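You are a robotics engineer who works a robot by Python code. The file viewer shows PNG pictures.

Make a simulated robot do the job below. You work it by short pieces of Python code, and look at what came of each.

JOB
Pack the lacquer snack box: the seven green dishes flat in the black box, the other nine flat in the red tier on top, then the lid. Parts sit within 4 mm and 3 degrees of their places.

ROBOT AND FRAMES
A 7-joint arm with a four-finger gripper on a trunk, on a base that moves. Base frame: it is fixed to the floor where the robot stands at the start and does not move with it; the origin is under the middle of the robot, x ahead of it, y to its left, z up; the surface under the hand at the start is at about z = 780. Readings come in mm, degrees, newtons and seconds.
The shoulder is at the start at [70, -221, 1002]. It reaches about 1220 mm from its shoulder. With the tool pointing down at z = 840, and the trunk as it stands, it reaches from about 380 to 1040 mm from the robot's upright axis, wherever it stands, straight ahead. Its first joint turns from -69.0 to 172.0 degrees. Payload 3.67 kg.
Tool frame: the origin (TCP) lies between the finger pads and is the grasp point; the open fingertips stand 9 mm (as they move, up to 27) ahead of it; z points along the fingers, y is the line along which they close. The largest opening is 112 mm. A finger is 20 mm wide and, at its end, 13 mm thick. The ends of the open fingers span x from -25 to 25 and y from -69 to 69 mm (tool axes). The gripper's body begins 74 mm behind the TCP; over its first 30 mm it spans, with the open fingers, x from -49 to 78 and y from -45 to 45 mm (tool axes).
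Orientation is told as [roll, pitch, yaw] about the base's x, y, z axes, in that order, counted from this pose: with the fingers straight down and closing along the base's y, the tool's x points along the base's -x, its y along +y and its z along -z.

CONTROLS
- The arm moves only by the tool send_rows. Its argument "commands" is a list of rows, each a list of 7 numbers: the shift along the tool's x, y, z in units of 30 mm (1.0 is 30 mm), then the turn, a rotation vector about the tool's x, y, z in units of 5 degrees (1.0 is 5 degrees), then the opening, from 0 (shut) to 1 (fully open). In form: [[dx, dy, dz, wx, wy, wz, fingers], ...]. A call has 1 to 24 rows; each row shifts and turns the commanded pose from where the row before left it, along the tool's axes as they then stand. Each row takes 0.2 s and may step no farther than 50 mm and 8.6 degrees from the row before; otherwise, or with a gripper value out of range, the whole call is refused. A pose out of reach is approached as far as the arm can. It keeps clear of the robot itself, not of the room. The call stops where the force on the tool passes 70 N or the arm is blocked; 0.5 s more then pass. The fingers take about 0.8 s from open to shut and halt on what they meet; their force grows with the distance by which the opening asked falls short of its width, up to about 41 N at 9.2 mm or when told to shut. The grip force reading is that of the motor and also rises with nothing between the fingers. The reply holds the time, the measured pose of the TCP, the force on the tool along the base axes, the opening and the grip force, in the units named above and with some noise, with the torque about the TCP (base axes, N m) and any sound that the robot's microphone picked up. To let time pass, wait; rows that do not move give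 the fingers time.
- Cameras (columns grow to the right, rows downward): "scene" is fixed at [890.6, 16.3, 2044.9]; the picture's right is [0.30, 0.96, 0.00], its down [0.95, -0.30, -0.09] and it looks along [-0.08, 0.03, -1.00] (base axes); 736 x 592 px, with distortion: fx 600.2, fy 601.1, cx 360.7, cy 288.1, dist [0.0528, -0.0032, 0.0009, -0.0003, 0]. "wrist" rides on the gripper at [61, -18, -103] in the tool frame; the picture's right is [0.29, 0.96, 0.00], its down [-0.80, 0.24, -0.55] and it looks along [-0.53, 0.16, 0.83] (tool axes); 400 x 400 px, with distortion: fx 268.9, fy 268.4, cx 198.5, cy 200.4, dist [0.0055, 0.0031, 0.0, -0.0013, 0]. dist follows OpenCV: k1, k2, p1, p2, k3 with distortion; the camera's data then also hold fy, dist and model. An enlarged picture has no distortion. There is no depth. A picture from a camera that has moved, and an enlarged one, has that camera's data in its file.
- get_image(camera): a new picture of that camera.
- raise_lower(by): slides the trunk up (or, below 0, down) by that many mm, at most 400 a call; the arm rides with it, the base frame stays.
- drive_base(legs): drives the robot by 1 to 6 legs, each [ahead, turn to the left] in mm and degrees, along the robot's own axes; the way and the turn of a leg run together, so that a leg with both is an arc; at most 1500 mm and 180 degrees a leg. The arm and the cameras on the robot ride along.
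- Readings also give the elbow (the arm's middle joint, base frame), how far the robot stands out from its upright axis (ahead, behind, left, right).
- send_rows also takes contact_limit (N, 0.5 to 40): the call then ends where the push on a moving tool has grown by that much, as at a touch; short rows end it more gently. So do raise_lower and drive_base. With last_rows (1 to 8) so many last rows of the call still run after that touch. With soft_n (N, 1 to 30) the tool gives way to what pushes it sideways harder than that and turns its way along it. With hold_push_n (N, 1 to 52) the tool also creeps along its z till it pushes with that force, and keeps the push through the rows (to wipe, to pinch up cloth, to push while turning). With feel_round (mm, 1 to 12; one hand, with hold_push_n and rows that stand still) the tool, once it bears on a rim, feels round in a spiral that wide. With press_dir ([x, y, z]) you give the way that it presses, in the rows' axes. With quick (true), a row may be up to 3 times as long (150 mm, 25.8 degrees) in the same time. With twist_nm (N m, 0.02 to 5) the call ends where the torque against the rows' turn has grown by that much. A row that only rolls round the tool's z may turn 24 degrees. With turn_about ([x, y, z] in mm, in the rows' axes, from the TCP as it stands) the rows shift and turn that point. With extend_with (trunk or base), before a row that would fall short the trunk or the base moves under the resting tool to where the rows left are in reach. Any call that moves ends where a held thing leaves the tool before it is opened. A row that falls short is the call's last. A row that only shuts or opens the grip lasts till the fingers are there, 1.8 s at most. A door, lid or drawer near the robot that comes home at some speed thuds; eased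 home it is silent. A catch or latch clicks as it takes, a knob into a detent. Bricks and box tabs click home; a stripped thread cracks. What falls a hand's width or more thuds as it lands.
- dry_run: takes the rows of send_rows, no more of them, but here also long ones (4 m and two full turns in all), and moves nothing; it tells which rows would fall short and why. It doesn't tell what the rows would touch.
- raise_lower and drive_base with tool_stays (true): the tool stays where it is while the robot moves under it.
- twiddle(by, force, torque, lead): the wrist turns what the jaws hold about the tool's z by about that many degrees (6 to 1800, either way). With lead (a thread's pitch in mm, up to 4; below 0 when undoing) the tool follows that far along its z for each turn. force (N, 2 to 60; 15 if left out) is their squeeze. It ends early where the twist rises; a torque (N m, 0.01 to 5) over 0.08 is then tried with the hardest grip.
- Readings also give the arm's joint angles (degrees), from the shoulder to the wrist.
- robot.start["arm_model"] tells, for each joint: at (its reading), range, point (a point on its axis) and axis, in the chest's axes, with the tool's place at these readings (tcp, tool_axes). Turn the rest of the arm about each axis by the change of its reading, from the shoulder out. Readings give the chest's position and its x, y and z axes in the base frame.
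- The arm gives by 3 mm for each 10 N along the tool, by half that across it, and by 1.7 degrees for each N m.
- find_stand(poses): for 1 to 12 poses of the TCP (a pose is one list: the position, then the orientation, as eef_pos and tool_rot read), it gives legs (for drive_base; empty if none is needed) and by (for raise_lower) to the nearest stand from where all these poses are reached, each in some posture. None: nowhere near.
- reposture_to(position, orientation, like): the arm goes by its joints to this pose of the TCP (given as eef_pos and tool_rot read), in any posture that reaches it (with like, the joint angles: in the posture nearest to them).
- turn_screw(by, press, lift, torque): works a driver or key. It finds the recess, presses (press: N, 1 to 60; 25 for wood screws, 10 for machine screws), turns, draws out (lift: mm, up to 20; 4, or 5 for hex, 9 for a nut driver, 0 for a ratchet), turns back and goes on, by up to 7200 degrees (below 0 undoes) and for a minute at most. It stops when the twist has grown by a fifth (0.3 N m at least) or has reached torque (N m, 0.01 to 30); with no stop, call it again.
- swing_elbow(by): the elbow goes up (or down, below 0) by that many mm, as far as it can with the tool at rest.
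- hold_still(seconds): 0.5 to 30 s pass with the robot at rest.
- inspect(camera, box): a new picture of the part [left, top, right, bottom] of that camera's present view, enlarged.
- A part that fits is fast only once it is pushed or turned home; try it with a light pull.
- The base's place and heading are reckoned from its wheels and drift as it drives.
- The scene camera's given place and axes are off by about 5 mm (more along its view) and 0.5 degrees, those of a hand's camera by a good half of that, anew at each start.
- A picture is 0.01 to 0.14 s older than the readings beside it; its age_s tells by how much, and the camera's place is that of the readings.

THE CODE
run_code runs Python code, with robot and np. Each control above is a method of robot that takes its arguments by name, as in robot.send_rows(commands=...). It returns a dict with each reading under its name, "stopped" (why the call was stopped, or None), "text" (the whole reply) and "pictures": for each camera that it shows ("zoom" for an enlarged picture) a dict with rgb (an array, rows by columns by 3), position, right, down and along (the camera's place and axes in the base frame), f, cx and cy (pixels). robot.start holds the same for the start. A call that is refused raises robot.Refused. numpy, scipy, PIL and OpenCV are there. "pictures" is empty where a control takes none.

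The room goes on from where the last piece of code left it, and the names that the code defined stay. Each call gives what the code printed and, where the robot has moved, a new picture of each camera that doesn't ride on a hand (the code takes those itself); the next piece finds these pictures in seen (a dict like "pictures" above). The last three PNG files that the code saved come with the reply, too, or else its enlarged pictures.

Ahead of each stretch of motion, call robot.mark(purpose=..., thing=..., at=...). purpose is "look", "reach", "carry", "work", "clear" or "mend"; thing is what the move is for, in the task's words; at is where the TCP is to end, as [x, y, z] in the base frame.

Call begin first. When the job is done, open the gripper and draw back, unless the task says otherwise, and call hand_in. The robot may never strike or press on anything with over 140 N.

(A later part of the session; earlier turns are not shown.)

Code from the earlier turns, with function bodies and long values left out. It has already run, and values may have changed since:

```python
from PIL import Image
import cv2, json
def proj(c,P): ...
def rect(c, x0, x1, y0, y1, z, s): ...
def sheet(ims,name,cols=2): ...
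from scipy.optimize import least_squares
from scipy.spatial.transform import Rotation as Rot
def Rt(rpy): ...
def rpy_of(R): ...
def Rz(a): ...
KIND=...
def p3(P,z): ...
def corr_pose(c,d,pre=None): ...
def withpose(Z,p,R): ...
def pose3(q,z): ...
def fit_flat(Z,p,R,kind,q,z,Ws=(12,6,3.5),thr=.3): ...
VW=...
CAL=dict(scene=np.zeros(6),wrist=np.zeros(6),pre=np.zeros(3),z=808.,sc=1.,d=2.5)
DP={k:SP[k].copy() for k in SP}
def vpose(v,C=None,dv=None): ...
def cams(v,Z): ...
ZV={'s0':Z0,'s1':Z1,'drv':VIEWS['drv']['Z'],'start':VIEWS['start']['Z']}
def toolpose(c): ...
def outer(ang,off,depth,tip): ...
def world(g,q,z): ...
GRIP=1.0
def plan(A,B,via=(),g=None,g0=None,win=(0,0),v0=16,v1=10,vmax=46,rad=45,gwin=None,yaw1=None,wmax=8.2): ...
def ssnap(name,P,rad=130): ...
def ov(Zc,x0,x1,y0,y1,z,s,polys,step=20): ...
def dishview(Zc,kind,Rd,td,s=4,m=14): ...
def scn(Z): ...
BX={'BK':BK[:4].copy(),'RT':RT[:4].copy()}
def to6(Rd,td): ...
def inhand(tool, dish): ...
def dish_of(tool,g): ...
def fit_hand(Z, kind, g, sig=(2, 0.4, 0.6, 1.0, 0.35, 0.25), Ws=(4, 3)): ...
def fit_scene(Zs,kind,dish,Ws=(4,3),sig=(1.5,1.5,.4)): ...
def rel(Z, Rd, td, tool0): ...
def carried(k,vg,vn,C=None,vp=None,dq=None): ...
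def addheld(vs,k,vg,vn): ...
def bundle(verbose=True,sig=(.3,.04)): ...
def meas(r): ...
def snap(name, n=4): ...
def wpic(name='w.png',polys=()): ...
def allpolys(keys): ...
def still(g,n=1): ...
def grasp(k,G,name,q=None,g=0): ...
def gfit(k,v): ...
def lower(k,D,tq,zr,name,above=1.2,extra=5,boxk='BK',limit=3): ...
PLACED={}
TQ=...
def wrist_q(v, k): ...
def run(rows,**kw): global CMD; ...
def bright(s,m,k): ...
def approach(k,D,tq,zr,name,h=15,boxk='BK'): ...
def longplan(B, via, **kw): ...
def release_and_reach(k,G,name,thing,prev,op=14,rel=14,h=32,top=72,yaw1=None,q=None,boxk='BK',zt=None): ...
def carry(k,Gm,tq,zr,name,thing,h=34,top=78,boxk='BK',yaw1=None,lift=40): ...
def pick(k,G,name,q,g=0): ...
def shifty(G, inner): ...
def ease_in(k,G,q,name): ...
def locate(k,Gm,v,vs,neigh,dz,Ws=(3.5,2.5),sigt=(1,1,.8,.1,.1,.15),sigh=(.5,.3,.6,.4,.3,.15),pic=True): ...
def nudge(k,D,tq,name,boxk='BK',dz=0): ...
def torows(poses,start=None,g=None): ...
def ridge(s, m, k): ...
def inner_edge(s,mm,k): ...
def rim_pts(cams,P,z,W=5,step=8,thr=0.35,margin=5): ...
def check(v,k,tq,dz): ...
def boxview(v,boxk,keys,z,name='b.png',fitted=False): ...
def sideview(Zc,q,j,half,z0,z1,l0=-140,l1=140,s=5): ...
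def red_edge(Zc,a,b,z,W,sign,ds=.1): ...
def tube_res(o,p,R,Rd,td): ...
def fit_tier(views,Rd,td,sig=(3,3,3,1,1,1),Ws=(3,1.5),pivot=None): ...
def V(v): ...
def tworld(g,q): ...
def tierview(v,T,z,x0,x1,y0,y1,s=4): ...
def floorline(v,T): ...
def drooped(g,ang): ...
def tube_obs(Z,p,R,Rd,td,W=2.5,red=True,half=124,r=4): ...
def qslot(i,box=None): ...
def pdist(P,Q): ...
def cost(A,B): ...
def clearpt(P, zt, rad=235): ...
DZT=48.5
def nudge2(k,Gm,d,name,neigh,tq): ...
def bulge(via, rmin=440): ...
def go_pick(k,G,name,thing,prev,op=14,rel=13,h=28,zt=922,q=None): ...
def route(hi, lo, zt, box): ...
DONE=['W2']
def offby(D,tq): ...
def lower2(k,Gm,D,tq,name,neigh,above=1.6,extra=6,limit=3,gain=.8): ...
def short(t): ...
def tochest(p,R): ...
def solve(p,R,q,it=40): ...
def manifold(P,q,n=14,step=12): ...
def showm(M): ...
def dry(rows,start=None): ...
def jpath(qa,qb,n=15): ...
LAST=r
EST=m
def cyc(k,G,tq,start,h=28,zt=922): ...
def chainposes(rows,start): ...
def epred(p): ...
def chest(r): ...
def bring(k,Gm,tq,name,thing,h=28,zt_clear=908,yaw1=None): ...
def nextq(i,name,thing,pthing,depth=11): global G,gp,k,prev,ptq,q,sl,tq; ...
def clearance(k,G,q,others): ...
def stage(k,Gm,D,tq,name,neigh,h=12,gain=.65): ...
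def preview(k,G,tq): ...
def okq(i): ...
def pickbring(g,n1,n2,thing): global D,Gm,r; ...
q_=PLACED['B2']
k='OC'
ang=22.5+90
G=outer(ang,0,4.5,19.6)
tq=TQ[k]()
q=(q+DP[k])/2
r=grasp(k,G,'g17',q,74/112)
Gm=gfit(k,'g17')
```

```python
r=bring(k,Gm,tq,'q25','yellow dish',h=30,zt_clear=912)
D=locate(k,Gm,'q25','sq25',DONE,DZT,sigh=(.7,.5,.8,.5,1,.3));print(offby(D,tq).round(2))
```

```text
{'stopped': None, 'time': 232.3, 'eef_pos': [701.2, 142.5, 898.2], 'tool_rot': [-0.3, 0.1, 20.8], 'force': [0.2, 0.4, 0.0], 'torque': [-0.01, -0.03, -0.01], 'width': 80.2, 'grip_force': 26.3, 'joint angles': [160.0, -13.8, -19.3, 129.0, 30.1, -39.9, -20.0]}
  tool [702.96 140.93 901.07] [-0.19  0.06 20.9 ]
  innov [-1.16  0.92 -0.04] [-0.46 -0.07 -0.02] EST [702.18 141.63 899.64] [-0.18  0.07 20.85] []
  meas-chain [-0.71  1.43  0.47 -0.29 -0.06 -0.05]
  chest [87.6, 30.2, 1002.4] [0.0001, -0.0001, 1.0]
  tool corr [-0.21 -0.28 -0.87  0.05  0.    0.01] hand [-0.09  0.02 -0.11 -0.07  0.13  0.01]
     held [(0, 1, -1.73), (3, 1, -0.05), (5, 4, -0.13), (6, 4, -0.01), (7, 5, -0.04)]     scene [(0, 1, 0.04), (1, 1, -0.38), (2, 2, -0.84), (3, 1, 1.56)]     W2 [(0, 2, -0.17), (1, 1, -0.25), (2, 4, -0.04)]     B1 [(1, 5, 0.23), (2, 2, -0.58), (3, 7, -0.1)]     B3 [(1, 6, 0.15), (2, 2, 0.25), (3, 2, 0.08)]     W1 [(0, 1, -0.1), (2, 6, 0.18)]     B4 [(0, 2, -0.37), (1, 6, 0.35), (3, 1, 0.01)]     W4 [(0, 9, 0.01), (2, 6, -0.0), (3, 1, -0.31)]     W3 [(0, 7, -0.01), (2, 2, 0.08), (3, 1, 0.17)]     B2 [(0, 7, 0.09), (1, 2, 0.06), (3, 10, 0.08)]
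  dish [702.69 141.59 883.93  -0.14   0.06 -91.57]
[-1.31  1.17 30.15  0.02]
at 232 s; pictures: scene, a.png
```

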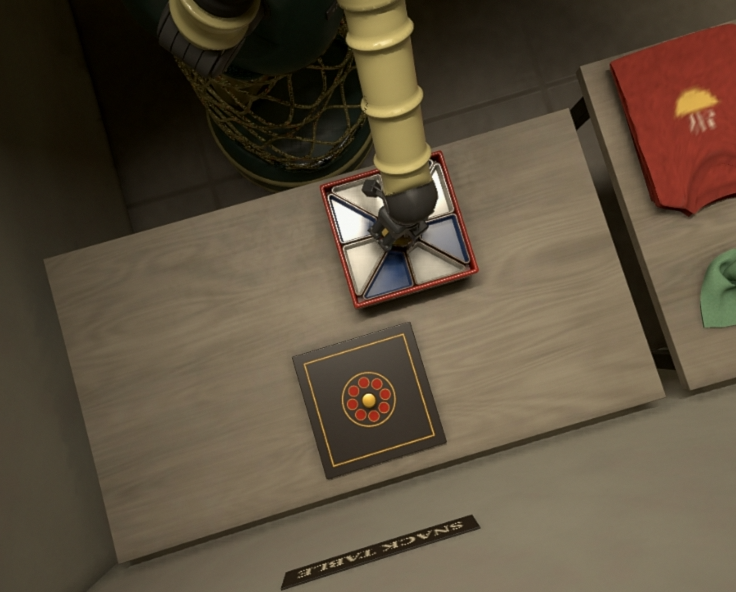

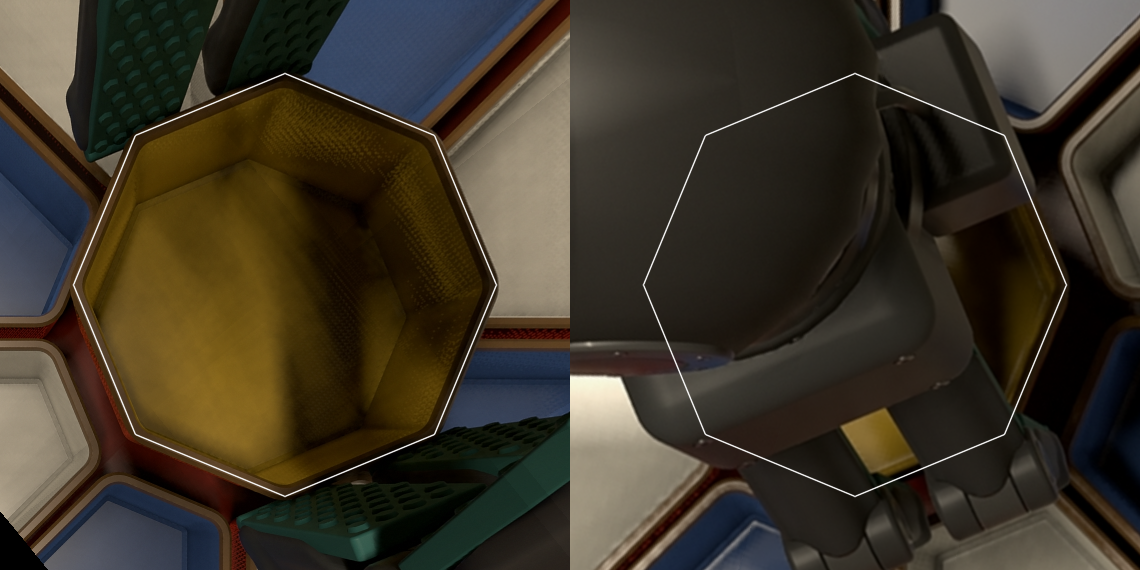

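```python
D=stage(k,Gm,D,tq,'q26',DONE,h=15,gain=.7)
if np.abs(offby(D,tq)[:2]).max()<1.3: D=lower2(k,Gm,D,tq,'q27',DONE,above=7.0,extra=0,gain=.6)
```

```text
{'stopped': None, 'time': 233.2, 'eef_pos': [703.1, 139.6, 883.8], 'tool_rot': [-0.2, 0.2, 20.8], 'force': [-0.1, 0.3, -1.1], 'torque': [-0.03, 0.02, 0.01], 'width': 80.2, 'grip_force': 25.5, 'joint angles': [158.8, -12.9, -18.9, 129.4, 30.4, -37.9, -20.4]}
  tool [703.57 140.75 884.94] [-0.13  0.02 20.79]
  innov [ 0.25 -0.6  -0.12] [-0.13  0.1  -0.04] EST [703.22 140.45 884.42] [-0.13  0.04 20.82] []
  meas-chain [-0.34  0.69  0.36 -0.37  0.05 -0.09]
  tool corr [ 0.39  0.11 -1.38  0.01 -0.01  0.05] hand [-0.1   0.04  0.01 -0.01  0.01  0.01]
     held [(5, 5, -0.03), (6, 4, 0.01), (7, 5, -0.01)]     scene [(0, 1, -0.02), (1, 1, 0.1), (2, 2, -0.41)]     W2 [(0, 2, -0.11), (2, 4, -0.11)]     B1 [(1, 4, 0.22), (2, 2, 0.01), (3, 6, -0.05)]     B3 [(1, 6, 0.11), (2, 2, 0.09), (3, 2, 0.08)]     W1 [(0, 1, -0.09), (2, 5, 0.19)]     B4 [(0, 1, -0.15), (1, 5, 0.31), (3, 1, 0.03)]     W4 [(0, 9, 0.03), (2, 5, -0.0), (3, 1, -0.09)]     W3 [(0, 5, -0.04), (2, 2, 0.07)]     B2 [(1, 2, 0.06), (3, 9, 0.06)]
  dish [704.32 140.84 868.08  -0.12  -0.09 -91.55]
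  off by [ 0.32  0.42 14.31  0.03]
{'stopped': "stopped in row 2: the force on the tool changed by as much as was asked; the commanded pose now lies on the row's line, as far along as the tool got", 'time': 234.4, 'eef_pos': [702.7, 140.5, 876.9], 'tool_rot': [0.3, 0.1, 20.9], 'force': [-0.2, -0.1, -0.9], 'torque': [-0.01, -0.02, 0.0], 'width': 80.2, 'grip_force': 26.1, 'joint angles': [158.3, -12.0, -18.7, 129.6, 30.7, -36.9, -20.8]}
  tool [704.3  139.5  877.08] [ 0.29 -0.09 20.75]
  innov [ 0.45 -0.16 -0.12] [0.28 0.03 0.03] EST [703.26 140.09 876.99] [ 0.15  0.05 20.81] []
  meas-chain [-0.01  0.76  0.   -0.02  0.03 -0.05]
  rows 2 of them slow 0
  tool corr [ 0.27  0.02 -0.87  0.01 -0.01  0.06] hand [-0.06  0.01 -0.1  -0.01  0.01 -0.  ]
     held [(5, 5, -0.03), (6, 5, 0.01), (7, 5, 0.01)]     scene [(1, 1, 0.04)]     W2 [(0, 2, -0.1), (2, 4, -0.14)]     B1 [(1, 4, 0.19), (2, 2, 0.01), (3, 4, -0.02)]     B3 [(1, 6, 0.1), (2, 2, 0.13), (3, 2, 0.08)]     W1 [(0, 1, -0.0), (2, 4, 0.19)]     B4 [(0, 1, -0.29), (1, 4, 0.29), (3, 2, 0.08)]     W4 [(0, 8, 0.04), (2, 5, 0.01)]     W3 [(0, 4, -0.04), (2, 3, 0.2)]     B2 [(0, 1, -0.1), (3, 8, 0.02)]
  dish [704.19 140.41 861.28   0.12   0.01 -91.55]
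  off by [ 0.19 -0.01  7.5   0.04]
at 234 s; pictures: scene, a.png
```

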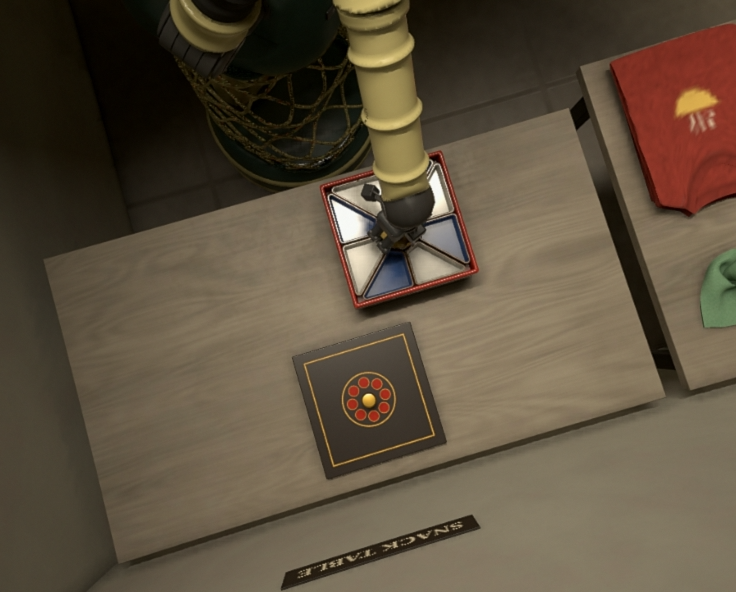

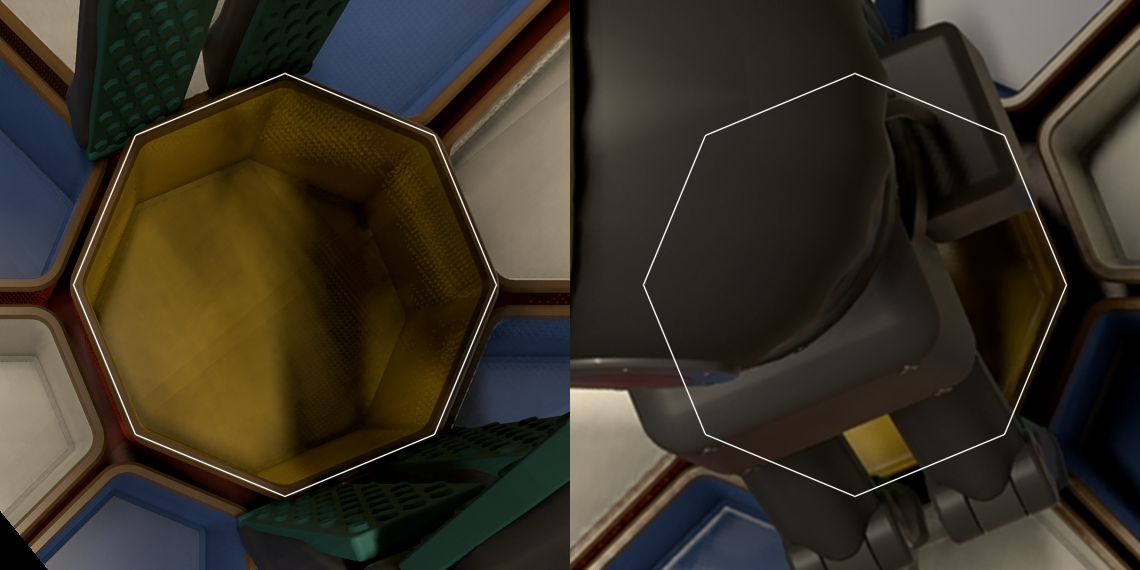

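```python
robot.mark(purpose='clear',thing='yellow dish',at=(EST[0]+[0,0,40]).round().tolist())
r=run(still(87/112));print([l for l in r['text'].split('\n') if 'sound' in l or 'hear' in l])
snap('r4');ssnap('sr4',BX['TT'],185)
cam=corr_pose(ZV['r4'][0],CAL['wrist'])
q_,o,e=fit_flat(ZV['r4'],*cam,KIND['OC'],tq,CAL['z']+DZT,Ws=(3,2.2),thr=.2);print(q_-tq,np.bincount(o[:,0].astype(int)),e)
sheet([dishview(withpose(ZV['r4'],*cam),KIND['OC'],*pose3(tq,CAL['z']+DZT),s=5),dishview(scn(ZV['sr4']),KIND['OC'],*pose3(tq,CAL['z']+DZT),s=5)],'a.png')
ssnap('slid',[1010,-13],190)
Image.fromarray(ov(cams('slid',ZV['slid']),870,1150,-153,127,794,4,[],step=50)).save('b.png')
```

```text
{'stopped': None, 'time': 235.2, 'eef_pos': [702.4, 140.5, 876.4], 'tool_rot': [0.3, 0.1, 20.9], 'force': [0.4, 0.4, -0.7], 'torque': [0.03, 0.03, 0.03], 'width': 86.9, 'grip_force': 0.1, 'joint angles': [158.2, -12.0, -18.6, 129.6, 30.7, -36.8, -20.8]}
  tool [703.97 139.52 876.58] [ 0.31 -0.08 20.75]
  innov [-0.07 -0.08 -0.5 ] [0.16 0.02 0.02] EST [703.23 140.06 876.78] [ 0.21  0.03 20.82] []
  meas-chain [-0.33  0.77 -0.5  -0.01  0.04 -0.05]
[]
[ 0.56942932  0.0212126  -0.1063724 ] [0 0 3 0 0 3 3 3] 0.10050058160607556
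at 235 s; pictures: scene, a.png, b.png
```

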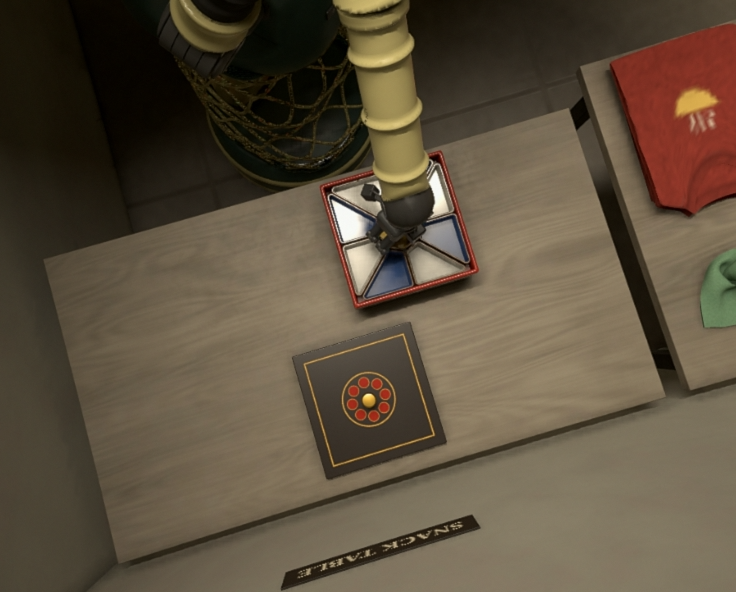

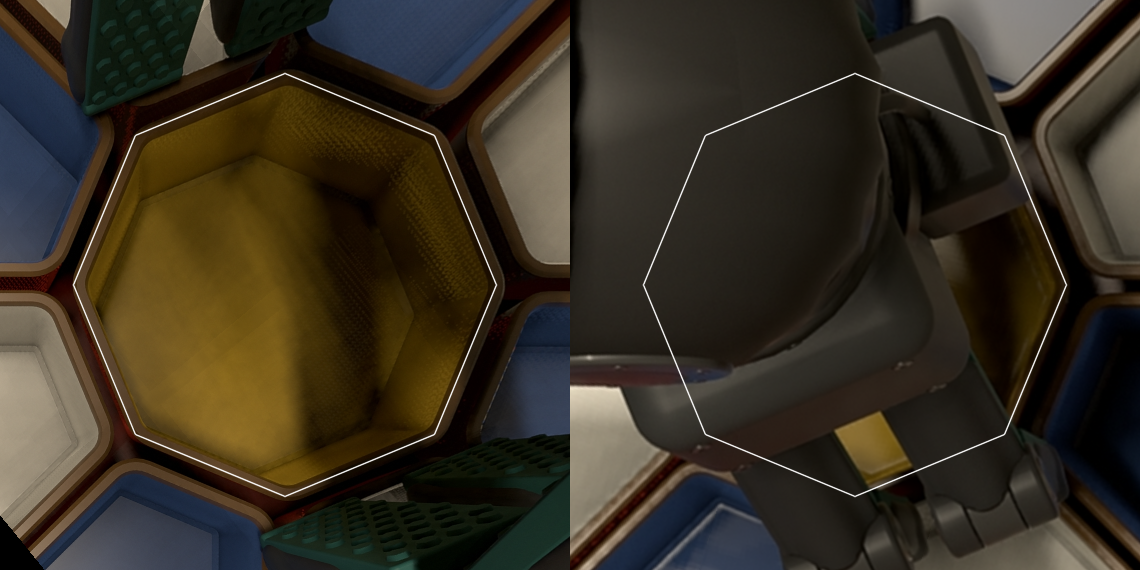

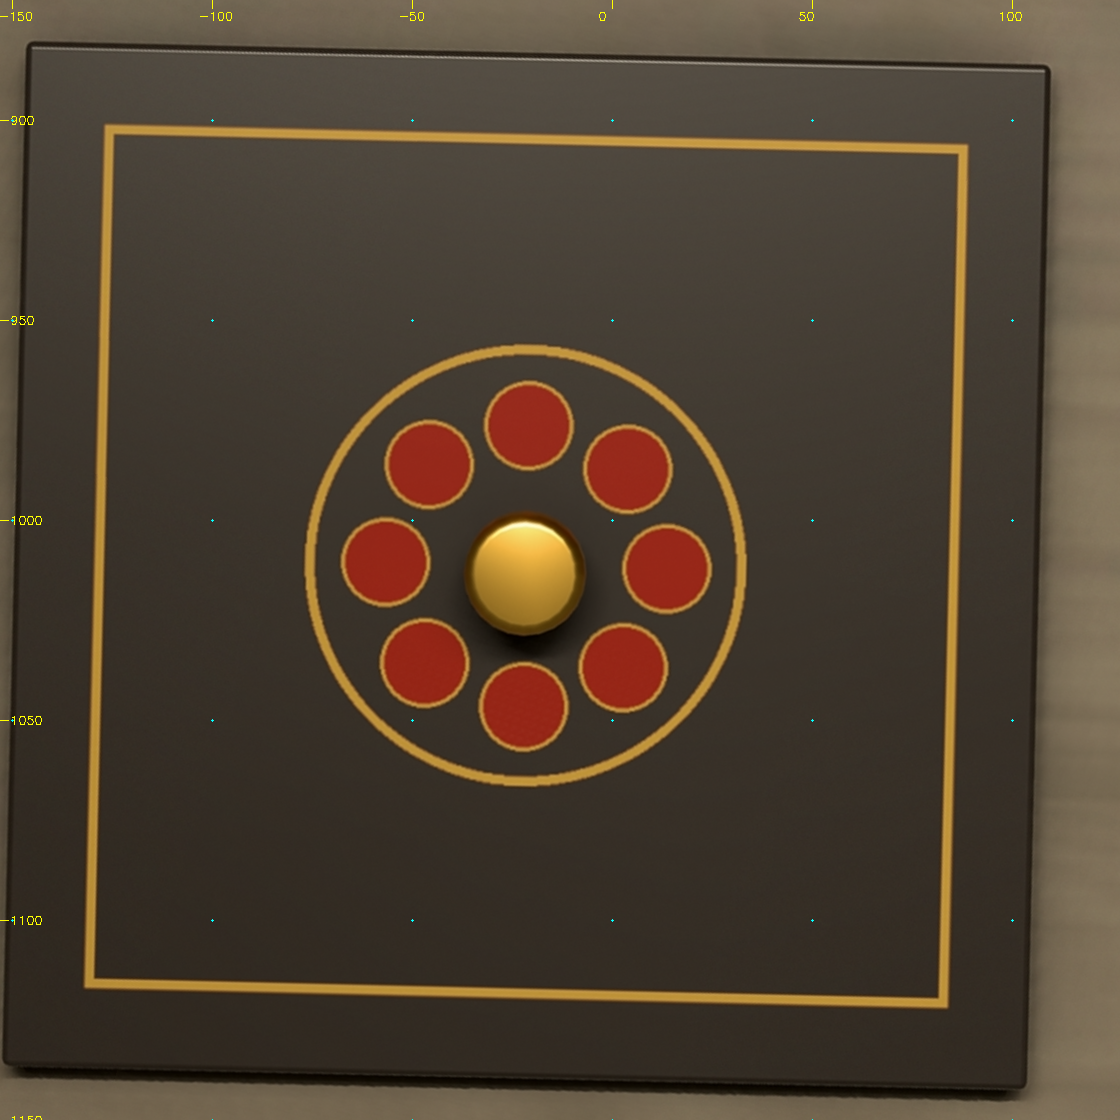

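```python
DONE.append('OC')
K=np.array([1011.3,-21.5,810.])
for v in ZV:
    if VW.get(v,{}).get('cam')=='wrist':
        p,R=vpose(v);d=R.T@(K-p) if True else 0
        if d[2]>0:
            u=268.9*d[0]/d[2]+198.5;w=268.4*d[1]/d[2]+200.4
            if 0<u<400 and 0<w<300: print(v,round(u),round(w),(p-K).round())
```

```text
q13 32 277 [-290.  158.  194.]
q14 21 288 [-289.  156.  177.]
q15 15 295 [-289.  156.  167.]
at 235 s; pictures: none, as the robot has not moved
```

```python
def planeview(Z,o,u,v,a0,a1,b0,b1,s):
    A,Bv=np.meshgrid(np.arange(a0,a1,1/s),np.arange(b0,b1,1/s));P=np.array(o,float)+A[...,None]*np.array(u,float)+Bv[...,None]*np.array(v,float)
    acc=np.zeros(A.shape+(3,));n=np.zeros(A.shape)
    for c in Z:
        Q=P.reshape(-1,3);ok=((Q-c['position'])@c['along']>10).reshape(A.shape);uv=proj(c,Q).reshape(A.shape+(2,)).astype(np.float32);hh,ww=c['rgb'].shape[:2]
        m=ok&(uv[...,0]>1)&(uv[...,0]<ww-2)&(uv[...,1]>1)&(uv[...,1]<hh-2)
        acc+=cv2.remap(c['rgb'],uv[...,0],uv[...,1],cv2.INTER_LINEAR)*m[...,None].astype(float);n+=m
    return (acc/np.maximum(n,1)[...,None]).astype(np.uint8)
def gam(im,g=.55): return (255*(im/255.)**g).astype(np.uint8)
def zgrid(im,b0,s,sign=-1,step=2):
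    im=im.copy()
    for z in range(770,900,step):
        y=int((-z-b0)*s)
        if 0<=y<im.shape[0]:
            cv2.line(im,(0,y),(12 if z%10 else 30,y),(0,255,255),1)
            if z%10==0: cv2.putText(im,str(z),(32,y+4),0,.45,(0,255,255),1)
    return im
Rl=Rz(-1.33);cl=np.array([1011.3,-21.5,0])
ims=[]
for v in['a16','g13']:
    ims.append(zgrid(gam(planeview(cams(v,ZV[v]),cl+Rl@[0,-127.7,0],Rl@[1,0,0],[0,0,-1],10,140,-805,-770,8)),-805,8))
for v in['q13','q15']:
    ims.append(zgrid(gam(planeview(cams(v,ZV[v]),cl+Rl@[-127.7,0,0],Rl@[0,1,0],[0,0,-1],-30,100,-805,-770,8)),-805,8))
sheet(ims,'a.png',cols=1)
```

```text
at 235 s; pictures: a.png
```

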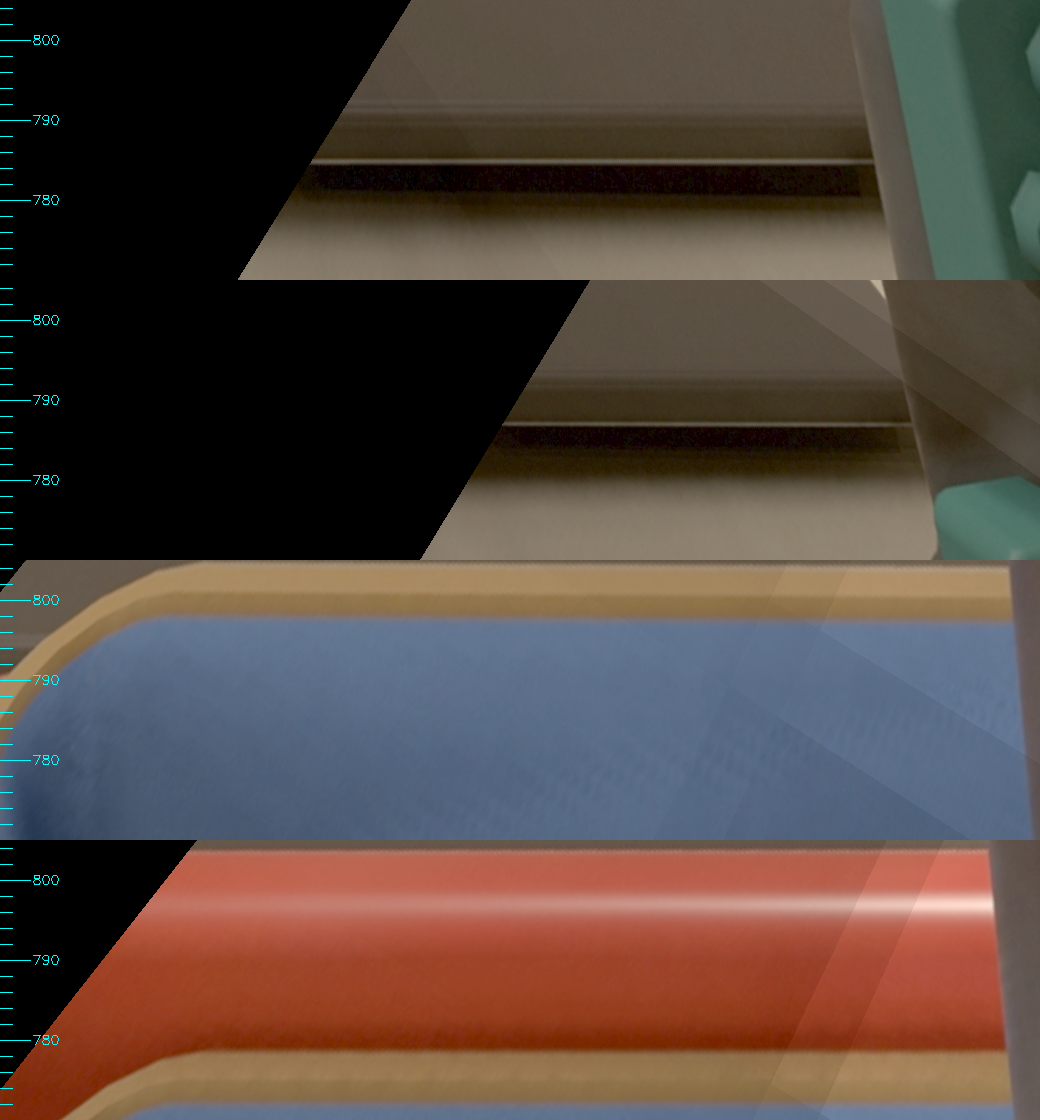

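```python
LM=dict(a=106.7,r1=54.1,r2=10.7,r3=35.2)
def lid_samples():
    S=[]
    for j in range(4):
        n=Rz(90*j)[:2,0];t=Rz(90*j)[:2,1]
        for s in np.arange(-96,97,8): S.append((j,n*LM['a']+t*s,n))
    for th in np.arange(0,360,7.5): n=Rz(th)[:2,0];S.append((4,n*LM['r1'],n))
    for j in range(8):
        for th in np.arange(0,360,45): n=Rz(th)[:2,0];S.append((5+j,Rz(45*j)[:2,0]*LM['r3']+n*LM['r2'],n))
    return S
def lid_rays(Z,p,R,Rd,td,W=3.5):
    Zl=withpose(Z,Rd.T@(p-td),Rd.T@R);H=120;s=5
    acc=0;n=0
    for c in Zl:
        g=np.stack(np.meshgrid(np.linspace(-H,H,25),np.linspace(-H,H,25)),-1).reshape(-1,2);Q=np.c_[g,np.zeros(len(g))];ok=(Q-c['position'])@c['along']>10;uv=proj(c,Q);hh,ww=c['rgb'].shape[:2]
        if not(ok&(uv[:,0]>-80)&(uv[:,0]<ww+80)&(uv[:,1]>-80)&(uv[:,1]<hh+80)).any(): continue
        im,m=rect(c,-H,H,-H,H,0,s);acc=acc+im*m[...,None].astype(float);n=n+m
    if np.isscalar(n): return np.zeros((0,4)),None
    M=(acc/np.maximum(n,1)[...,None]).astype(np.float32);Gd=M[...,1]-M[...,2]
    out=[];u=np.arange(-W-2,W+2.01,.2)
    for j,c0,nn in lid_samples():
        t=np.array([-nn[1],nn[0]]);ts=np.linspace(-1.5,1.5,7) if j<5 else np.linspace(-.6,.6,3)
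        P=c0+u[:,None,None]*nn+ts[None,:,None]*t;mx=((P[...,1]+H)*s-.5).astype(np.float32);my=((P[...,0]+H)*s-.5).astype(np.float32)
        if cv2.remap(n.astype(np.float32),mx,my,cv2.INTER_NEAREST).min()<1: continue
        pr=cv2.remap(Gd,mx,my,cv2.INTER_LINEAR).mean(1);col=cv2.remap(M,mx,my,cv2.INTER_LINEAR).mean(1);i=pr.argmax()
        if abs(u[i])>W or not col[i,0]>col[i,1]*1.08: continue
        bg=max(pr[:3].mean(),pr[-3:].mean())
        if pr[i]-bg<12 or pr[i]<1.8*bg: continue
        w=np.clip(pr-(bg+pr[i])/2,0,None);wd=(w>0).sum()*.2
        if not((1.6<wd<3.2) if j<5 else (.5<wd<1.9)): continue
        out.append([j,*(c0+nn*(w@u/w.sum()))])
    if not out: return np.zeros((0,4)),M
    out=np.array(out);d=(p3(out[:,1:3],0)-Zl[0]['position'])@(Rd.T@R);d/=np.linalg.norm(d,axis=1)[:,None]
    return np.c_[out[:,0],d],M
def lid_res(o,p,R,Rd,td,L=None):
    L=L or LM;pl=Rd.T@(p-td);d=o[:,1:]@(Rd.T@R).T;X=(pl-d*(pl[2]/d[:,2])[:,None])[:,:2];j=o[:,0].astype(int);r=np.zeros(len(o))
    m=j<4;r[m]=X[m,0]*np.cos(j[m]*np.pi/2)+X[m,1]*np.sin(j[m]*np.pi/2)-L['a']
    m=j==4;r[m]=np.hypot(*X[m].T)-L['r1']
    m=j>4;a=(j[m]-5)*np.pi/4;r[m]=np.hypot(X[m,0]-L['r3']*np.cos(a),X[m,1]-L['r3']*np.sin(a))-L['r2']
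    return r
ql=np.array([1011.3,-21.5,-1.33]);ZL=794.
for _ in range(2):
    o,M=lid_rays(ZV['slid'],*vpose('slid'),*pose3(ql,ZL))
    s_=least_squares(lambda x:lid_res(o,*vpose('slid'),*pose3(x[:3],ZL),dict(zip(['a','r1','r2','r3'],x[3:]))),[*ql,*LM.values()],loss='cauchy',f_scale=.2)
    ql=s_.x[:3];LM=dict(zip(['a','r1','r2','r3'],s_.x[3:]));print(s_.x.round(2),np.bincount(o[:,0].astype(int)),np.std(s_.fun).round(3))
OLID=[('slid',o)]
for v in['a16','g13','q13','q14','q15']:
    o,M=lid_rays(ZV[v],*vpose(v),*pose3(ql,ZL));print(v,np.bincount(o[:,0].astype(int)),[round(float(np.median(lid_res(o[o[:,0]==j],*vpose(v),*pose3(ql,ZL)))),2) for j in np.unique(o[:,0])])
A=(np.array([ql[0],ql[1],826.]),Rt([0,0,20.8]));Bq=(np.array([704,140.4,904.]),A[1])
rows=plan(EST,A,via=[EST[0]+[0,0,45],A[0]+[0,0,90]])+plan(A,Bq,via=[A[0]+[0,0,110],Bq[0]+[0,0,32]])
print(dry(rows,EST)['text'])
```

```text
[1011.52  -21.44   -1.34  106.78   53.93   10.63   35.12] [25 25 25 25 48  8  8  8  8  8  8  8  8] 0.089
[1011.52  -21.44   -1.34  106.78   53.93   10.63   35.11] [25 25 25 25 48  8  8  8  8  8  8  8  8] 0.09
a16 [2 0 0 2] [-0.01, 1.94]
g13 [] []
q13 [ 0  0 16  0 15  0  0  0  3  8  8  7  2] [-0.62, -0.3, -0.41, -0.04, -0.07, 0.0, -0.5]
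q14 [ 0  0 13  0  8  0  0  0  0  8  5  4  1] [-0.07, 0.32, -0.03, 0.21, 0.25, -0.2]
q15 [ 0  0 12  0  6  0  0  0  0  8  4] [-0.56, -0.5, -0.03, 0.12]
every row is in reach
at 235 s; pictures: scene
```

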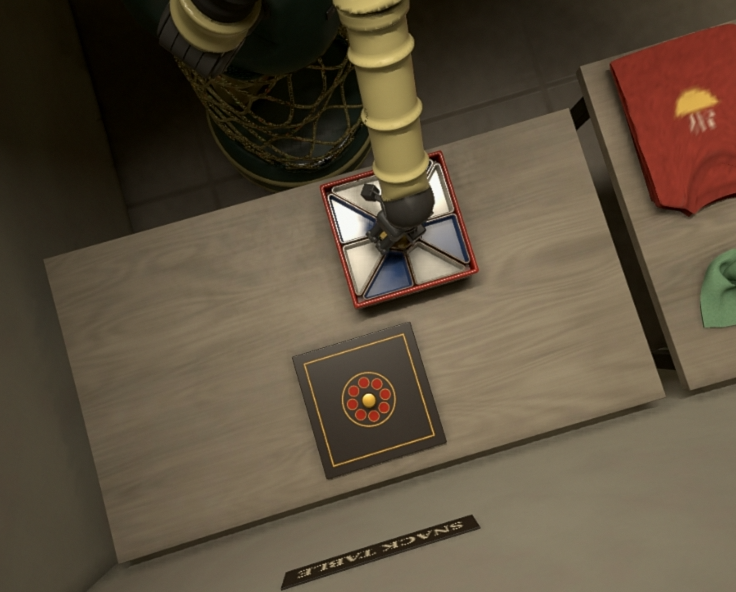

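```python
robot.mark(purpose='reach',thing='lid',at=[1012,-21,826])
pre=(A[0]+[0,0,36],A[1])
r=run(longplan(pre,[EST[0]+[0,0,48],np.r_[870,52,922],A[0]+[0,0,72]],g=46/112,win=(35,35),v0=9,v1=8,rad=45)+still(46/112,2));chest(r)
print('short of aim',(EST[0]-pre[0]).round(1))
snap('a21');ssnap('sa21',BX['TT'],185)
for n in DONE: check('sa21',n,TQ[n](),DZT)
boxview('sa21','TT',DONE,CAL['z']+DZT);wpic('w.png',[])
o,M=lid_rays(ZV['a21'],*vpose('a21'),*pose3(ql,ZL));print(np.bincount(o[:,0].astype(int)))
s_=least_squares(lambda x:lid_res(o,*vpose('a21'),*pose3(x[:3],x[3])),[*ql,ZL],loss='cauchy',f_scale=.2);print(s_.x.round(2),np.std(s_.fun).round(2))
p_,R_=vpose('a21');dv=np.r_[ql[:2],0]-p_;dv[2]=0;dv/=np.linalg.norm(dv)
Image.fromarray(zgrid(gam(planeview(cams('a21',ZV['a21']),np.r_[s_.x[:2],0],[-dv[1],dv[0],0],[0,0,-1],-40,40,-850,-770,9),.7),-850,9)).save('a.png')
```

```text
{'stopped': None, 'time': 238.5, 'eef_pos': [1012.0, -22.5, 860.7], 'tool_rot': [0.2, 0.0, 20.8], 'force': [0.0, 1.1, 0.2], 'torque': [0.02, 0.01, -0.01], 'width': 46.1, 'grip_force': 0.0, 'joint angles': [140.6, 12.4, -35.2, 93.5, 18.1, -48.8, -28.7]}
  tool [1013.03  -22.28  860.39] [ 0.17 -0.04 20.7 ]
  innov [ 1.52 -1.16 -1.57] [ 0.27  0.05 -0.06] EST [1012.21  -22.16  860.86] [ 0.11 -0.01 20.77] []
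  meas-chain [ 1.07 -0.67 -1.64  0.16  0.08 -0.12]
  chest [88.1, 30.0, 1002.4] [0.0006, -0.0003, 1.0]
short of aim [ 0.7 -0.7 -1.1]
    W2 off its place by [-0.25 -0.41  0.09] [4 2 7 5] 0.17
    B1 off its place by [-0.05 -0.2  -0.13] [11  7  2 12] 0.07
    B3 off its place by [ 1.06  1.79 -0.45] [0 0 2 4] 0.0
    W1 off its place by [-0.18 -0.04 -0.12] [6 2] 0.03
    B4 off its place by [ 0.38 -0.61 -0.34] [9 7 2 6] 0.15
    W4 off its place by [ 0.45 -0.19 -0.26] [12  2  7  2] 0.07
    W3 off its place by [0.25 0.54 0.22] [12  2  7 11] 0.1
    B2 off its place by [-0.59  1.01  0.05] [11  7  2 12] 0.1
    OC off its place by [ 0.1  -0.32  0.24] [3 3 3 3 3 3 3 3] 0.09
[18  9  3  8 34  7  7  5  7  8  8  5  2]
[1011.86  -21.18   -1.32  793.13] 0.12
at 239 s; pictures: scene, b.png, w.png, a.png
```

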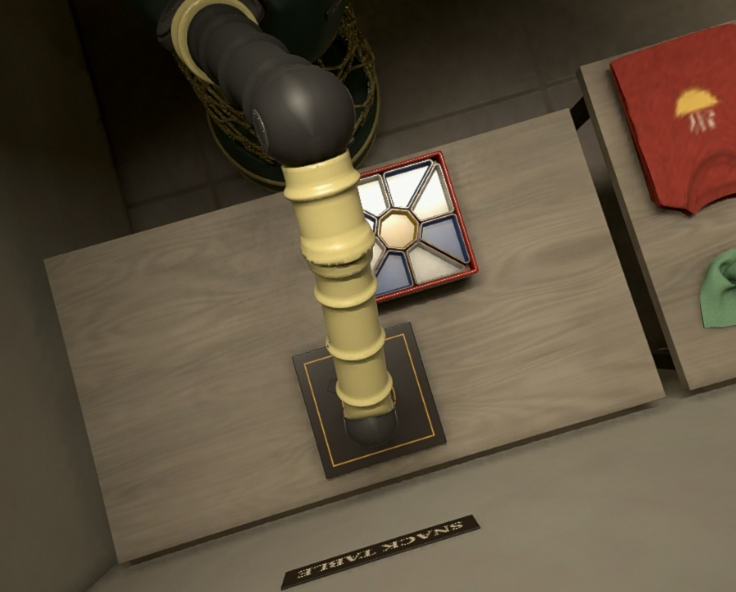

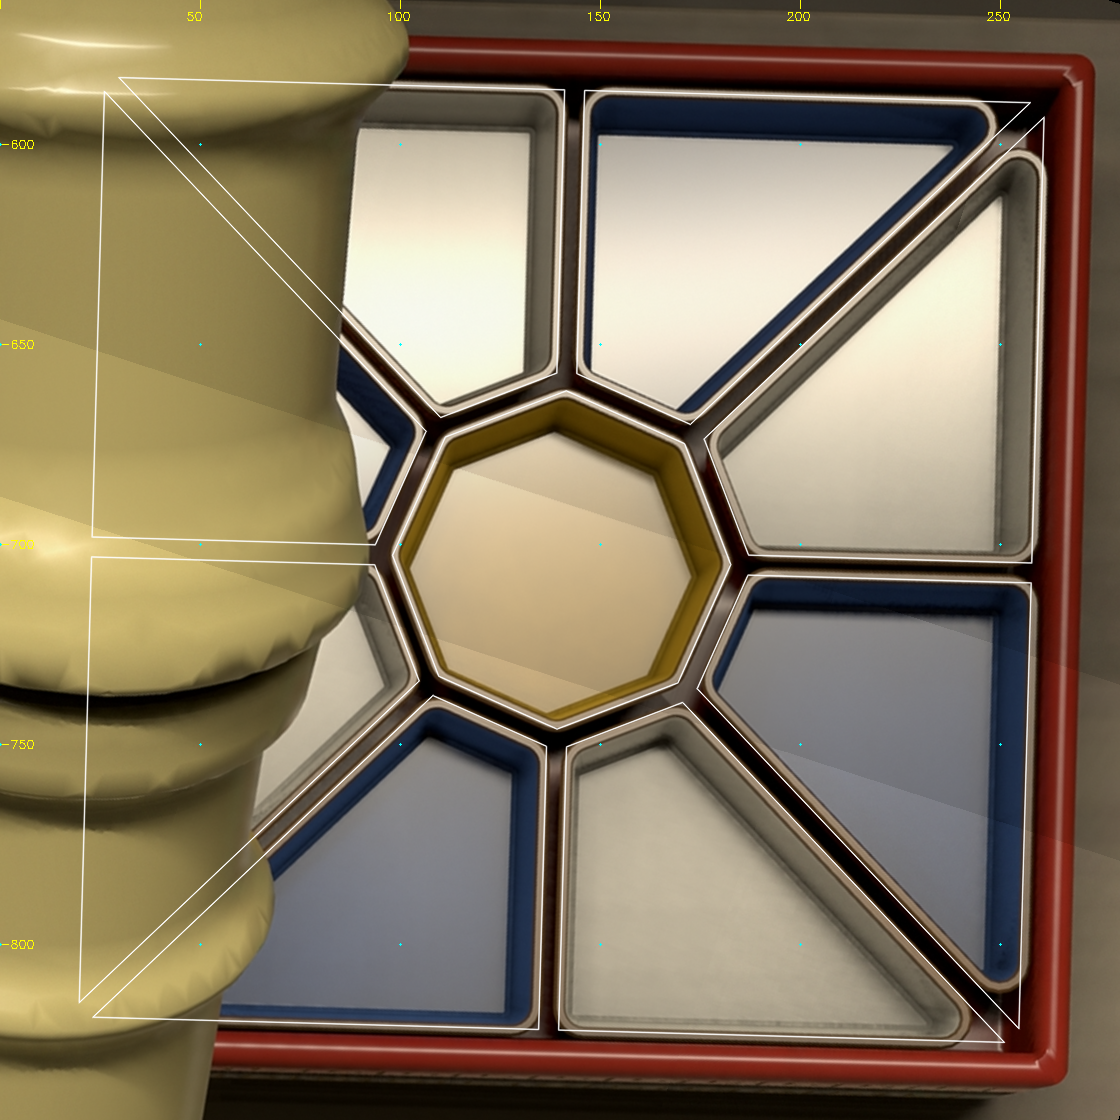

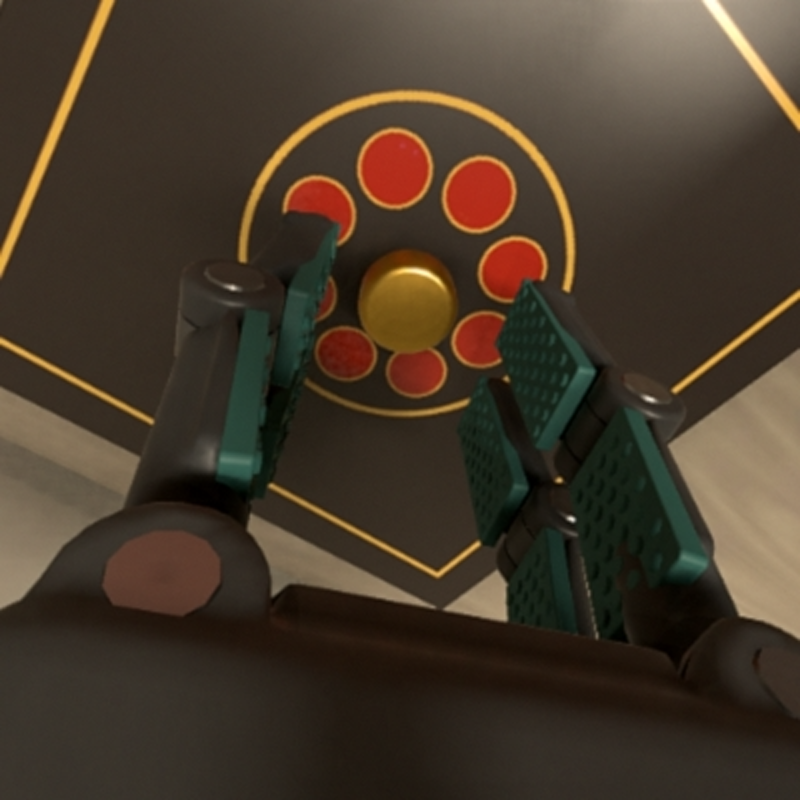

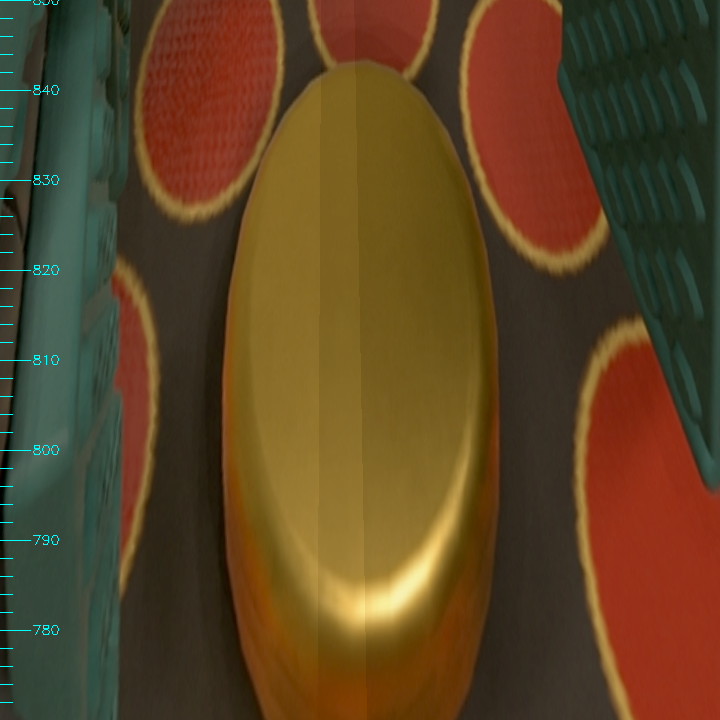

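```python
A=(np.array([1011.8,-21.25,825.5]),Rt([0,0,20.8]))
r=run(plan(EST,A,via=[A[0]+[0,0,20]],win=(0,10),v0=14,v1=6,rad=10)+still(GRIP)+still(0,2));chest(r)
print(r['mean force'])
snap('g18');ssnap('sg18',[1010,-20],190)
o,M=lid_rays(ZV['g18'],*vpose('g18'),*pose3(ql,ZL));print(np.bincount(o[:,0].astype(int)))
def p6(x): return Rot.from_rotvec(np.radians([x[3],x[4],0])).as_matrix()@Rz(x[5]),np.array(x[:3])
s_=least_squares(lambda x:lid_res(o,*vpose('g18'),*p6(x)),[ql[0],ql[1],ZL,0,0,ql[2]],loss='cauchy',f_scale=.2);print('wrist',s_.x.round(2),np.std(s_.fun).round(2))
o2,M2=lid_rays(ZV['sg18'],*vpose('sg18'),*pose3(ql,ZL));print(np.bincount(o2[:,0].astype(int)))
s2=least_squares(lambda x:lid_res(o2,*vpose('sg18'),*pose3(x,ZL)),ql,loss='cauchy',f_scale=.2);print('scene',s2.x.round(2),np.std(s2.fun).round(2))
wpic('w.png',[])
```

```text
{'stopped': None, 'time': 241.0, 'eef_pos': [1011.8, -22.2, 824.9], 'tool_rot': [-0.1, 0.4, 20.9], 'force': [1.2, 0.2, -0.2], 'torque': [-0.06, 0.06, 0.02], 'width': 28.0, 'grip_force': 41.1, 'joint angles': [138.1, 13.0, -34.3, 94.0, 18.9, -46.2, -29.2]}
  tool [1012.05  -21.91  825.71] [-0.1   0.34 21.  ]
  innov [ 0.13 -0.81 -0.2 ] [-0.22  0.31  0.15] EST [1011.87  -21.69  825.39] [-0.05  0.19 20.88] []
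  meas-chain [ 0.86 -1.19 -1.52 -0.14  0.38  0.05]
  chest [88.2, 29.5, 1003.4] [0.0009, -0.0003, 1.0]
[-0.13, -0.34, 0.06]
[ 9  7  0  0 33  2  3  1  4  7  7  4]
wrist [1012.7   -21.47  793.15    0.07   -0.08   -1.6 ] 0.17
[25 25 10 25  6]
scene [1011.88  -21.78   -1.58] 0.05
at 241 s; pictures: scene, w.png
```

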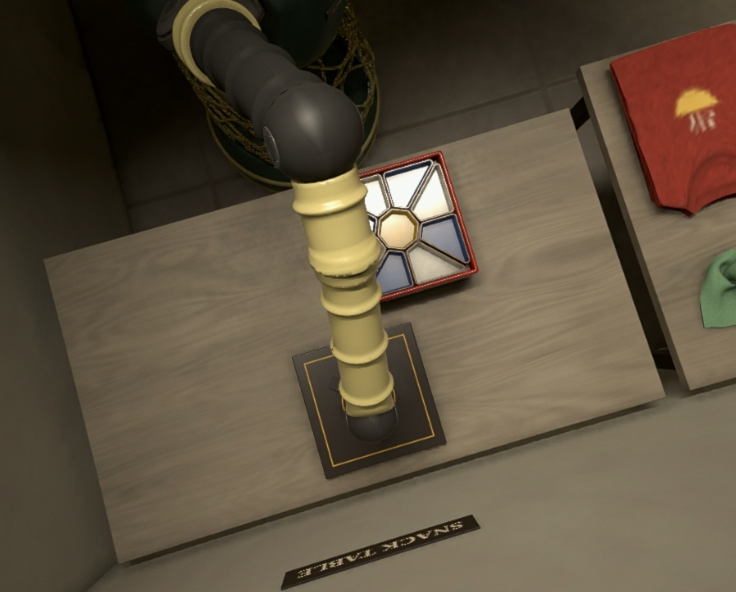

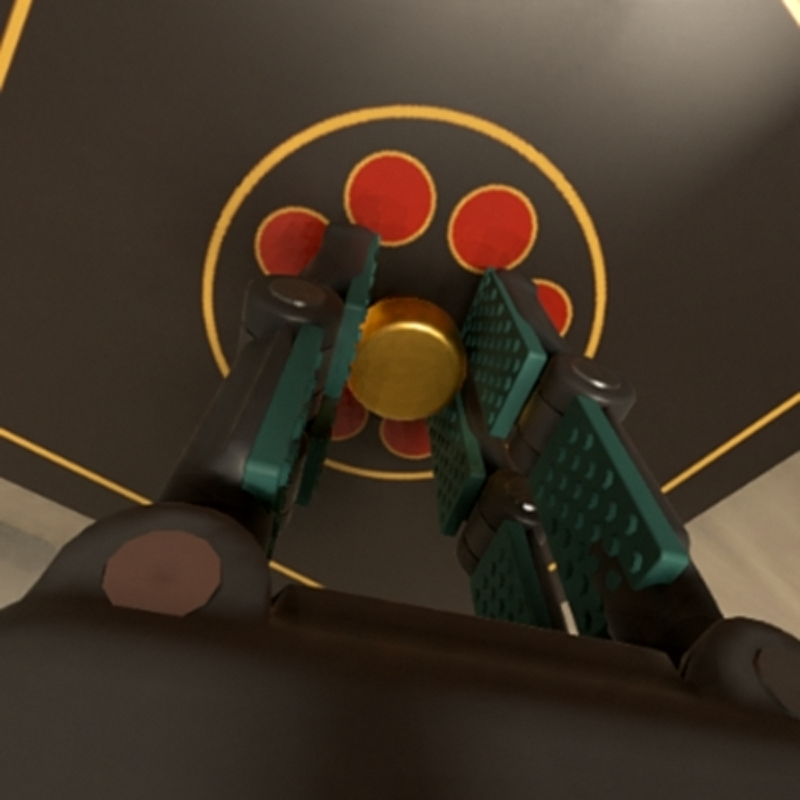

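```python
GL=inhand(EST,p6(s_.x))
tl=np.array(BX['TT'][:3]);ZF=871.5
B=world(GL,tl,ZF);pre=(B[0]+[0,0,18],B[1]);print(B[0],rpy_of(B[1]))
robot.mark(purpose='carry',thing='lid',at=B[0].round().tolist())
r=run(longplan(pre,[np.r_[EST[0][:2],942],np.r_[B[0][:2],942]],win=(60,25),v0=8,v1=5,vmax=32,rad=40)+still(GRIP,2));chest(r)
print(r['mean force'])
def lidloc(v,Ws=(5,3),sigt=(1,1,.6,.1,.1,.15),sigh=(1,.6,1,2,2,1)):
    Z=ZV[v];vs='s'+v;tool=toolpose(Z[0]);p0,R0=corr_pose(Z[0],CAL['wrist']);Rd0,td0=dish_of(tool,GL);c=tool[0]+tool[1][:,2]*15
    ps,Rs=vpose(vs);x=np.zeros(12)
    def un(x):
        T=Rot.from_rotvec(np.radians(x[3:6])).as_matrix();H=Rot.from_rotvec(tool[1]@np.radians(x[9:])).as_matrix()
        tf=lambda p:c+T@(p-c)+x[:3]
        return (tf(p0),T@R0),(T@H@Rd0,tf(c+H@(td0-c)+tool[1]@x[6:9]))
    for W in Ws:
        cam,D=un(x);oh,Mh=lid_rays(Z,*cam,*D,W=W);os_,Ms=lid_rays(ZV[vs],ps,Rs,*D,W=W)
        def parts(x):
            cam,D=un(x);return [lid_res(oh,*cam,*D),lid_res(os_,ps,Rs,*D)]
        def f(x):
            r=np.concatenate(parts(x))/(.07*W);return np.r_[np.sign(r)*np.sqrt(2*np.log1p(r*r/2))*.6,x[:6]/sigt,x[6:]/sigh]
        x=least_squares(f,x).x
    cam,D=un(x);print('  tool corr',x[:6].round(2),'hand',x[6:].round(2))
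    for nm,o,r in zip(['wrist','scene'],[oh,os_],parts(x)): print('   ',nm,[(j,int((o[:,0]==j).sum()),round(float(np.median(r[o[:,0]==j])),2)) for j in range(5) if (o[:,0]==j).any()])
    print('  lid',to6(*D).round(2),'off',(to6(*D)[[0,1,2,5]]-[tl[0],tl[1],ZF,tl[2]]).round(2));return D
snap('l1');ssnap('sl1',BX['TT'],200)
D=lidloc('l1');wpic('w.png',[]);boxview('sl1','TT',[],860)
```

```text
[703.20834719 140.23660008 903.74379515] [-0.09263891  0.29057048 20.89677957]
{'stopped': None, 'time': 245.9, 'eef_pos': [701.1, 139.8, 922.1], 'tool_rot': [-0.2, 0.4, 20.8], 'force': [0.2, 0.2, -4.6], 'torque': [-0.02, 0.01, 0.03], 'width': 28.0, 'grip_force': 40.7, 'joint angles': [161.8, -14.7, -20.2, 128.1, 29.0, -43.2, -19.4]}
  tool [701.51 139.36 921.6 ] [-0.15  0.34 20.83]
  innov [-3.19  0.62  0.37] [-0.21 -0.16 -0.12] EST [701.91 139.46 921.78] [-0.1   0.39 20.85] []
  meas-chain [-1.96 -0.04  0.06 -0.25  0.06 -0.14]
  chest [87.8, 29.8, 1003.3] [0.0005, -0.0001, 1.0]
[-0.24, 0.03, -4.22]
  tool corr [-0.11  0.95 -0.21 -0.01 -0.02 -0.03] hand [ 0.04  0.01  0.07 -0.04 -0.12  0.01]
    wrist [(0, 9, -0.0), (1, 6, 0.01), (4, 33, 0.03)]
    scene [(0, 25, 0.05), (1, 18, -0.01), (2, 11, -0.11), (3, 15, -0.06), (4, 30, 0.0)]
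  lid [702.54 140.59 889.26   0.02  -0.03  -1.67] off [-1.46  0.17 17.76 -0.09]
at 246 s; pictures: scene, w.png, b.png
```

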